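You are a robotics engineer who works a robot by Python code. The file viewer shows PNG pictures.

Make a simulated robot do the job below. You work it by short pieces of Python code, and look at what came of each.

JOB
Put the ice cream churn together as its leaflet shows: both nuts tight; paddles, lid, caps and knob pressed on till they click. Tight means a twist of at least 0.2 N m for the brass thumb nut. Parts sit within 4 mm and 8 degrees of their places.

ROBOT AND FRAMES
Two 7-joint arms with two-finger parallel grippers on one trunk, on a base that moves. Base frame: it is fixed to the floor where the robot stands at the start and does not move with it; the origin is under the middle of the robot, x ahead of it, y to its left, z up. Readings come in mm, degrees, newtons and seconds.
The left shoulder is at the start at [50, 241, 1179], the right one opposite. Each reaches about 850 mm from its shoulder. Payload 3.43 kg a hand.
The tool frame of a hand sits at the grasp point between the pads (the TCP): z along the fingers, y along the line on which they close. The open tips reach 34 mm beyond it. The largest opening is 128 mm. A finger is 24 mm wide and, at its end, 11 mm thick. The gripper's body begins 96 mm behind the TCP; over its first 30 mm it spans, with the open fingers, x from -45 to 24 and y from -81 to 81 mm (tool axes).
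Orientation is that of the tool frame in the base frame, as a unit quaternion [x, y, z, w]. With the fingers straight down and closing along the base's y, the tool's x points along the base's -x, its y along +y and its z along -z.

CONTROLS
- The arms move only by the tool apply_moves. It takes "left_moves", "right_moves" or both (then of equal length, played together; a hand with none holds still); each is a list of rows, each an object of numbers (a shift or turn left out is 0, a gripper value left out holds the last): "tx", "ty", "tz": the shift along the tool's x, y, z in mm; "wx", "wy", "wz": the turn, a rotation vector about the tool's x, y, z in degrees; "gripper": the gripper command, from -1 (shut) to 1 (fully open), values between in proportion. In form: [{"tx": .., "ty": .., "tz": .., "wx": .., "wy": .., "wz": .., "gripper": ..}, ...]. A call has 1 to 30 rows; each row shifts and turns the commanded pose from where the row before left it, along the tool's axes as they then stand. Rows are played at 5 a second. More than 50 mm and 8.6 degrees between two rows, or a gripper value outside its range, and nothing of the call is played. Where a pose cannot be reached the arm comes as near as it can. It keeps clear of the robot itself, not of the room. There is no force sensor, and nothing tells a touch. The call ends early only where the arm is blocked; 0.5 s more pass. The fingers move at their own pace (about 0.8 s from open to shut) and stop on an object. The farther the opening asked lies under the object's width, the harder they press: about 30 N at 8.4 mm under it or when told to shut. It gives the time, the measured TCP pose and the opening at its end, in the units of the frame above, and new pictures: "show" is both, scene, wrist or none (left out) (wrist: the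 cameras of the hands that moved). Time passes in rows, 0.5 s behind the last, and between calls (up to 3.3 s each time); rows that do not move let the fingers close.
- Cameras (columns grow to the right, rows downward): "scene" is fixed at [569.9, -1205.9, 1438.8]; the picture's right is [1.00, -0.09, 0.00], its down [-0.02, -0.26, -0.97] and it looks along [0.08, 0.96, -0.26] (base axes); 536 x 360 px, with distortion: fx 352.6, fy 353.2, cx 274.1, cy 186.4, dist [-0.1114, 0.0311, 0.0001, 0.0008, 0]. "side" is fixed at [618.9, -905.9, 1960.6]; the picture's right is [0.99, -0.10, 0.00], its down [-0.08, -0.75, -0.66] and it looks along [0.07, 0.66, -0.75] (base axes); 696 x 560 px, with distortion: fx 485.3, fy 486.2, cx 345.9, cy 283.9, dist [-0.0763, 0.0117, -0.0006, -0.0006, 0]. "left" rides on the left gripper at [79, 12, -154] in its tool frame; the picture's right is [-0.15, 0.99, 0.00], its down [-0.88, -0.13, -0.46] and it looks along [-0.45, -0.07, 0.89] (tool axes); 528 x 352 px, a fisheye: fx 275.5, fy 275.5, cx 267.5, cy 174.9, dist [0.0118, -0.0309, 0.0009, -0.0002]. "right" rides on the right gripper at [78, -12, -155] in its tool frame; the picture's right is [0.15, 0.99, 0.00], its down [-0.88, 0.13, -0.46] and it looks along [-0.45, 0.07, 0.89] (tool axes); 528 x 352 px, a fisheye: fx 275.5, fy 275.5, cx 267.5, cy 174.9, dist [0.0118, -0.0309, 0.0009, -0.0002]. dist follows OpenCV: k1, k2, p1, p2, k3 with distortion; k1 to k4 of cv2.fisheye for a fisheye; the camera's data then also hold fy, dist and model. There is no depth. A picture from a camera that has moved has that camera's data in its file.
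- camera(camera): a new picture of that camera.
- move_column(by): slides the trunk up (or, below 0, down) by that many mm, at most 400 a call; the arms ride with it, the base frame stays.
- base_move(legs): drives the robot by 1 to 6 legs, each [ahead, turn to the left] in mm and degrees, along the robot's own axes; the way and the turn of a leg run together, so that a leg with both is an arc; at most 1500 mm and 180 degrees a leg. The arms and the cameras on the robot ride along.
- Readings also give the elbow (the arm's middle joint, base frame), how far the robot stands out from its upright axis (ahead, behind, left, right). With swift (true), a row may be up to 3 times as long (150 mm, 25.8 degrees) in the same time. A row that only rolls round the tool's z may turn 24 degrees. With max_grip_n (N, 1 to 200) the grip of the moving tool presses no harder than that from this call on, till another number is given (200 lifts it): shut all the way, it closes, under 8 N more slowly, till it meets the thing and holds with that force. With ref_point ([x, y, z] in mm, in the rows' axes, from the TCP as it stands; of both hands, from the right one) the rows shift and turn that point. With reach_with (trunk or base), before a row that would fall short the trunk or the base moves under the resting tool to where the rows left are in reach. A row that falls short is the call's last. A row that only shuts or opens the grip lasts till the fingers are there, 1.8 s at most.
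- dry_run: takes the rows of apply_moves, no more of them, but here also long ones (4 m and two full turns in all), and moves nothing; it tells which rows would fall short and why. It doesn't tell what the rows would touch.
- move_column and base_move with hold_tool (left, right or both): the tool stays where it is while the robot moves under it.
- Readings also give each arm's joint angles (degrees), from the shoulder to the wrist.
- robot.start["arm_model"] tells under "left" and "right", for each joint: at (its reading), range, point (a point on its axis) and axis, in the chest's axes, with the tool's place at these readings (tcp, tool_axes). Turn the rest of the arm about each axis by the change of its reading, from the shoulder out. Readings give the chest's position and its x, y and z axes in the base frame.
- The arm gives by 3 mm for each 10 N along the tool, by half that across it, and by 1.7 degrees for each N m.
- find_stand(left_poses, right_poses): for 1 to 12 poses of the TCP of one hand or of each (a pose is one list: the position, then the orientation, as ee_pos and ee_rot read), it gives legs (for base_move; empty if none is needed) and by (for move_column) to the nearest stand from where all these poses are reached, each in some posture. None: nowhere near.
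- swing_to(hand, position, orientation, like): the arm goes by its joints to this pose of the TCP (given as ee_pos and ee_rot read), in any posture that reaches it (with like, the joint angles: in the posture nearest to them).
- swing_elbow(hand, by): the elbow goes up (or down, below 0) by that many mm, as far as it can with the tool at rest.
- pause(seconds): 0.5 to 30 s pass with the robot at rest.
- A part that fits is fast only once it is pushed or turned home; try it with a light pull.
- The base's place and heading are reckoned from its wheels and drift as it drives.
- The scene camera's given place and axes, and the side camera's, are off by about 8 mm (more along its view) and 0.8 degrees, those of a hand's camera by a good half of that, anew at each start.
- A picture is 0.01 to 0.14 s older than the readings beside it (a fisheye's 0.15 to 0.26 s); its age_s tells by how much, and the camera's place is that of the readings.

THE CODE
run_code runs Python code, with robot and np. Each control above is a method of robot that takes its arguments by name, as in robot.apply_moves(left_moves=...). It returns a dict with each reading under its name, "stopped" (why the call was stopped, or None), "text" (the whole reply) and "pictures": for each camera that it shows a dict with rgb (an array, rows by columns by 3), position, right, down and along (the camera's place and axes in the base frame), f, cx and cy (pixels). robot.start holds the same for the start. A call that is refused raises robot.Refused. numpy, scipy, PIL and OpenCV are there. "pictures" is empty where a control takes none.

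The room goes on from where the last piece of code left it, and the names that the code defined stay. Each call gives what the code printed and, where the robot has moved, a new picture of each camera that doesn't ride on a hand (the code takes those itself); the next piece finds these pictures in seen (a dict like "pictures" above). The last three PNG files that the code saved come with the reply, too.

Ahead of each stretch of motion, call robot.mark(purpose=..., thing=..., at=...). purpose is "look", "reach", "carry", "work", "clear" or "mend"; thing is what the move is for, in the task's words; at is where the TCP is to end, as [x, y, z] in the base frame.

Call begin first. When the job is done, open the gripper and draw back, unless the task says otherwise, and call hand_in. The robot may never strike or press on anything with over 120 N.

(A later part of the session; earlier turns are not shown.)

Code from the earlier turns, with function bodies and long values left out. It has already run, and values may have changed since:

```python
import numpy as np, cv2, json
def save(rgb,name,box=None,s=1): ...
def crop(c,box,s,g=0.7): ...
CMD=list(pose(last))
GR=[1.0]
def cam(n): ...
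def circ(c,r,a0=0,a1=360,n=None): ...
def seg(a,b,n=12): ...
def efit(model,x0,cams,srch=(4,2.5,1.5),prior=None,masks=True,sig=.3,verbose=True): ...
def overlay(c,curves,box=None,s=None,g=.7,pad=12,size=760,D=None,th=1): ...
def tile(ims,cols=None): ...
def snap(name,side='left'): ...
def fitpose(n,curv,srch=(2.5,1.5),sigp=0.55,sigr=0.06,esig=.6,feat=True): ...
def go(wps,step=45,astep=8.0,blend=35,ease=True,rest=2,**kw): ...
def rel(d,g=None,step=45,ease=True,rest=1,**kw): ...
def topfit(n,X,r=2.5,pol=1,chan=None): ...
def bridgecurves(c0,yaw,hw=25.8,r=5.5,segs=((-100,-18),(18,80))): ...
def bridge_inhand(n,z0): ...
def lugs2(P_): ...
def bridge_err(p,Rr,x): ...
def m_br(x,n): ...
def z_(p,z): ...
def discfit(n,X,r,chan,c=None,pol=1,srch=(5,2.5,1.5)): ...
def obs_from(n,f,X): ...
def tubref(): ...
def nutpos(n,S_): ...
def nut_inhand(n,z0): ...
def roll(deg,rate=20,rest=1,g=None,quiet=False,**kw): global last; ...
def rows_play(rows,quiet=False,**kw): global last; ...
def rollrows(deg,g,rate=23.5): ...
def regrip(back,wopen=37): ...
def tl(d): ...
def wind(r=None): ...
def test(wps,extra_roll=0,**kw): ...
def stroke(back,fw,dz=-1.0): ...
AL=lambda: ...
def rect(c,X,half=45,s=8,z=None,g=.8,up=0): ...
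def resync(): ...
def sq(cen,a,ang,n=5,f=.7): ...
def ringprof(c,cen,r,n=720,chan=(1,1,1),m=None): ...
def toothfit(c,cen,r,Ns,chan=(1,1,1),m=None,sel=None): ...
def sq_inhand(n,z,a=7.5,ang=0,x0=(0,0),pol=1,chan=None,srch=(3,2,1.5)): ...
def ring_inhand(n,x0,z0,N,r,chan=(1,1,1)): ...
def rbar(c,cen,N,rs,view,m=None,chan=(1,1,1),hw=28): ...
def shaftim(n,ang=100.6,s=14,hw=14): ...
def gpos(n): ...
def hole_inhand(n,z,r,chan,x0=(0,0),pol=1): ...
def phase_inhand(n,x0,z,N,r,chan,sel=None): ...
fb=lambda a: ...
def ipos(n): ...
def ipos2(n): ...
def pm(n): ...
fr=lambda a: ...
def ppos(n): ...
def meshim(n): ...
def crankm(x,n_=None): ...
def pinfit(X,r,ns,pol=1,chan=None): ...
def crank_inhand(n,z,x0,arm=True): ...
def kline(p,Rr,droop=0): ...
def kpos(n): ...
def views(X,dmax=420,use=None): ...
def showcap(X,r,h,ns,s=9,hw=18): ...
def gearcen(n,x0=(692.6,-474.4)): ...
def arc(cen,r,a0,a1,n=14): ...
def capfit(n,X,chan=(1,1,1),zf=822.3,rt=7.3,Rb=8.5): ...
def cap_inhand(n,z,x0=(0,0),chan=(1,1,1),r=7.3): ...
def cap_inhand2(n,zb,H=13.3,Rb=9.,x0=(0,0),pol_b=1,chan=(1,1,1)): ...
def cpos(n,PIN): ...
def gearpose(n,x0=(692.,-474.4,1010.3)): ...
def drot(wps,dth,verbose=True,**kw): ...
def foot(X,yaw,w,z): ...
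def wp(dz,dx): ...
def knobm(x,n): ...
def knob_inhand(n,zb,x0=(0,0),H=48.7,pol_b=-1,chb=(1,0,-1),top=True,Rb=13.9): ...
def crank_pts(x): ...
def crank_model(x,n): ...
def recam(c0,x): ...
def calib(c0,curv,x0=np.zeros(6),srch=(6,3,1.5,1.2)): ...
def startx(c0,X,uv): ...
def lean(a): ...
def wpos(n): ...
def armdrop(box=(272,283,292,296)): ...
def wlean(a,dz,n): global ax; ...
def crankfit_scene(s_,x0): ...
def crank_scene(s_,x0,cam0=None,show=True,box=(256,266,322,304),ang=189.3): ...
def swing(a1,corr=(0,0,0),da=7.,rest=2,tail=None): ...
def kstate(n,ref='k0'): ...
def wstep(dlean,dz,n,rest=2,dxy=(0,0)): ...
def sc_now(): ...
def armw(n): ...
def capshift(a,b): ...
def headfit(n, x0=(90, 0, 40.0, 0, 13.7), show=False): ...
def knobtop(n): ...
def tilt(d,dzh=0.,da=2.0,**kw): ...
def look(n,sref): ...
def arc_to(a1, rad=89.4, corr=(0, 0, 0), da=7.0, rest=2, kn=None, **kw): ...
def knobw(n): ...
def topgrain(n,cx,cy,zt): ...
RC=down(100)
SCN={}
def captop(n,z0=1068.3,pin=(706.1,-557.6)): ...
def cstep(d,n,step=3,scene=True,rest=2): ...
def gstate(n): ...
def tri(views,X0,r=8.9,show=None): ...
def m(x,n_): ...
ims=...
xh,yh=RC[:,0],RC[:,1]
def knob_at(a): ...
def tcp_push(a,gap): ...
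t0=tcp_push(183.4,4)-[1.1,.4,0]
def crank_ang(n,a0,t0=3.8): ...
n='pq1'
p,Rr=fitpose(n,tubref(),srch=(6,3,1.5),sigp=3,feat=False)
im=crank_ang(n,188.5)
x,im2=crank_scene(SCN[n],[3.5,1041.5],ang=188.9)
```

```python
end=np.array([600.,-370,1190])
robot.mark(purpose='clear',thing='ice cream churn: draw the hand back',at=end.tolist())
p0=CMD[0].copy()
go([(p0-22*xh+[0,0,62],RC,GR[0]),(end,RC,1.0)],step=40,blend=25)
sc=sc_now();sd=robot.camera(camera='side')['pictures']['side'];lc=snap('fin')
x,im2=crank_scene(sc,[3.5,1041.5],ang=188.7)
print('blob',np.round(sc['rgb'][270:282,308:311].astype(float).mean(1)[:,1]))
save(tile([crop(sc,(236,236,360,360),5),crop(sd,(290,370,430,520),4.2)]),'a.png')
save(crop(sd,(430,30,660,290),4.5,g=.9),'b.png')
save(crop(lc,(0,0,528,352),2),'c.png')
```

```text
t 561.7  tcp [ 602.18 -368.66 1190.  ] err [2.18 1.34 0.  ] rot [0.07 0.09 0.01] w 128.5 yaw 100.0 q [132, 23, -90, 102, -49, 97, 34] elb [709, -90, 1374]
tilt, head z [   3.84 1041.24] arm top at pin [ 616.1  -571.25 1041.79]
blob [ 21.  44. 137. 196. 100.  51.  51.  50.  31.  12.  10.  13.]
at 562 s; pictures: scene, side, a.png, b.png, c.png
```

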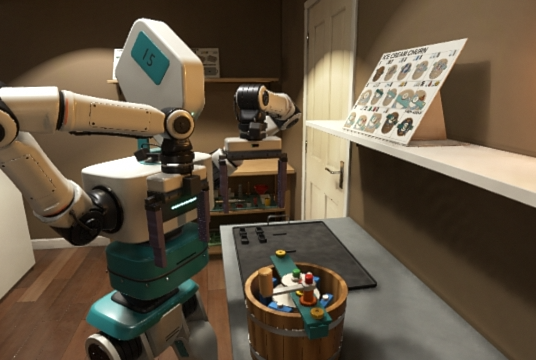

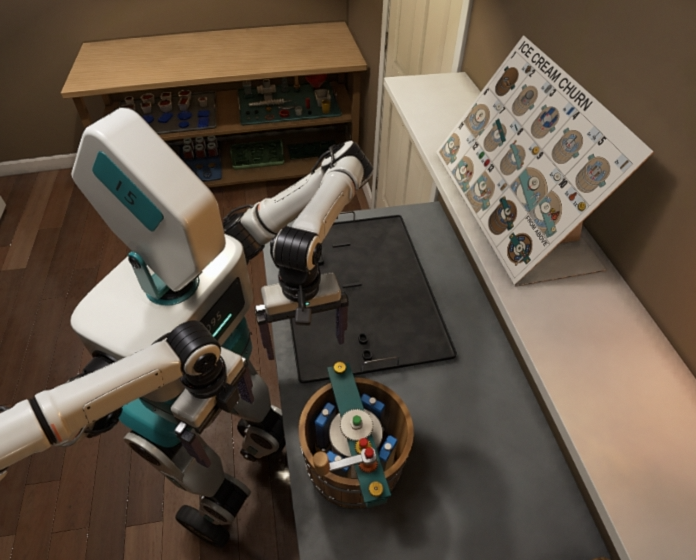

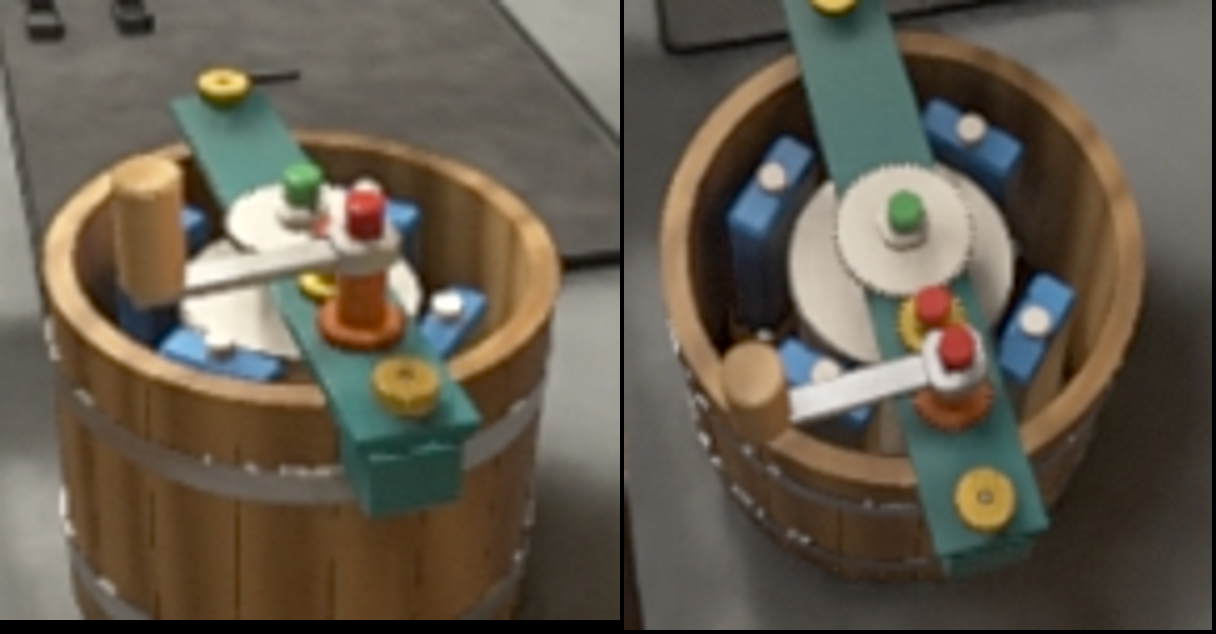

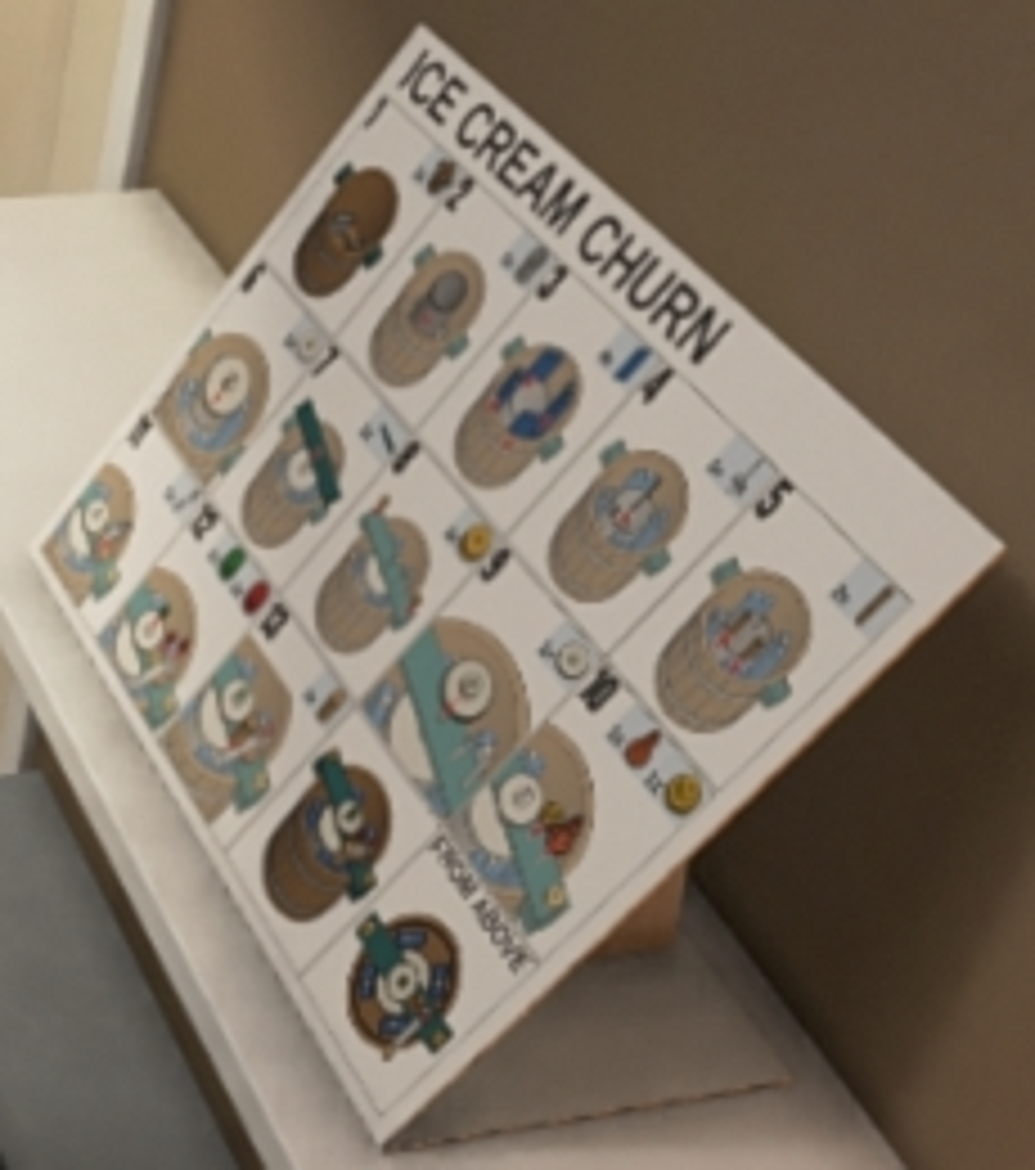

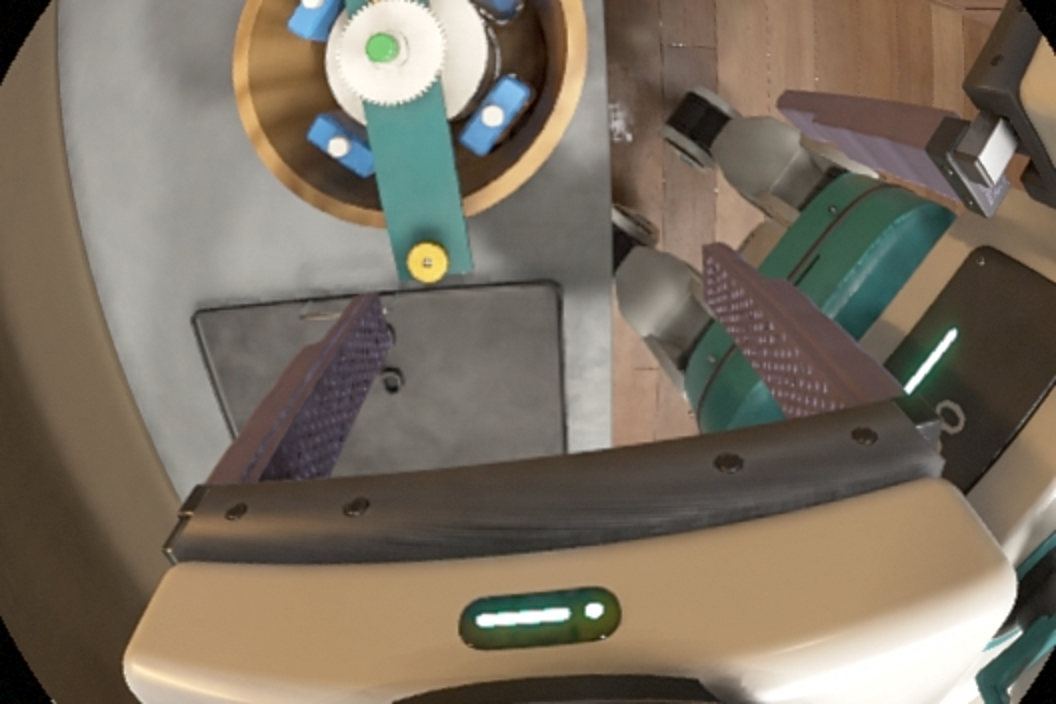

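Request:
hand_in()

```text
Handed in.
```

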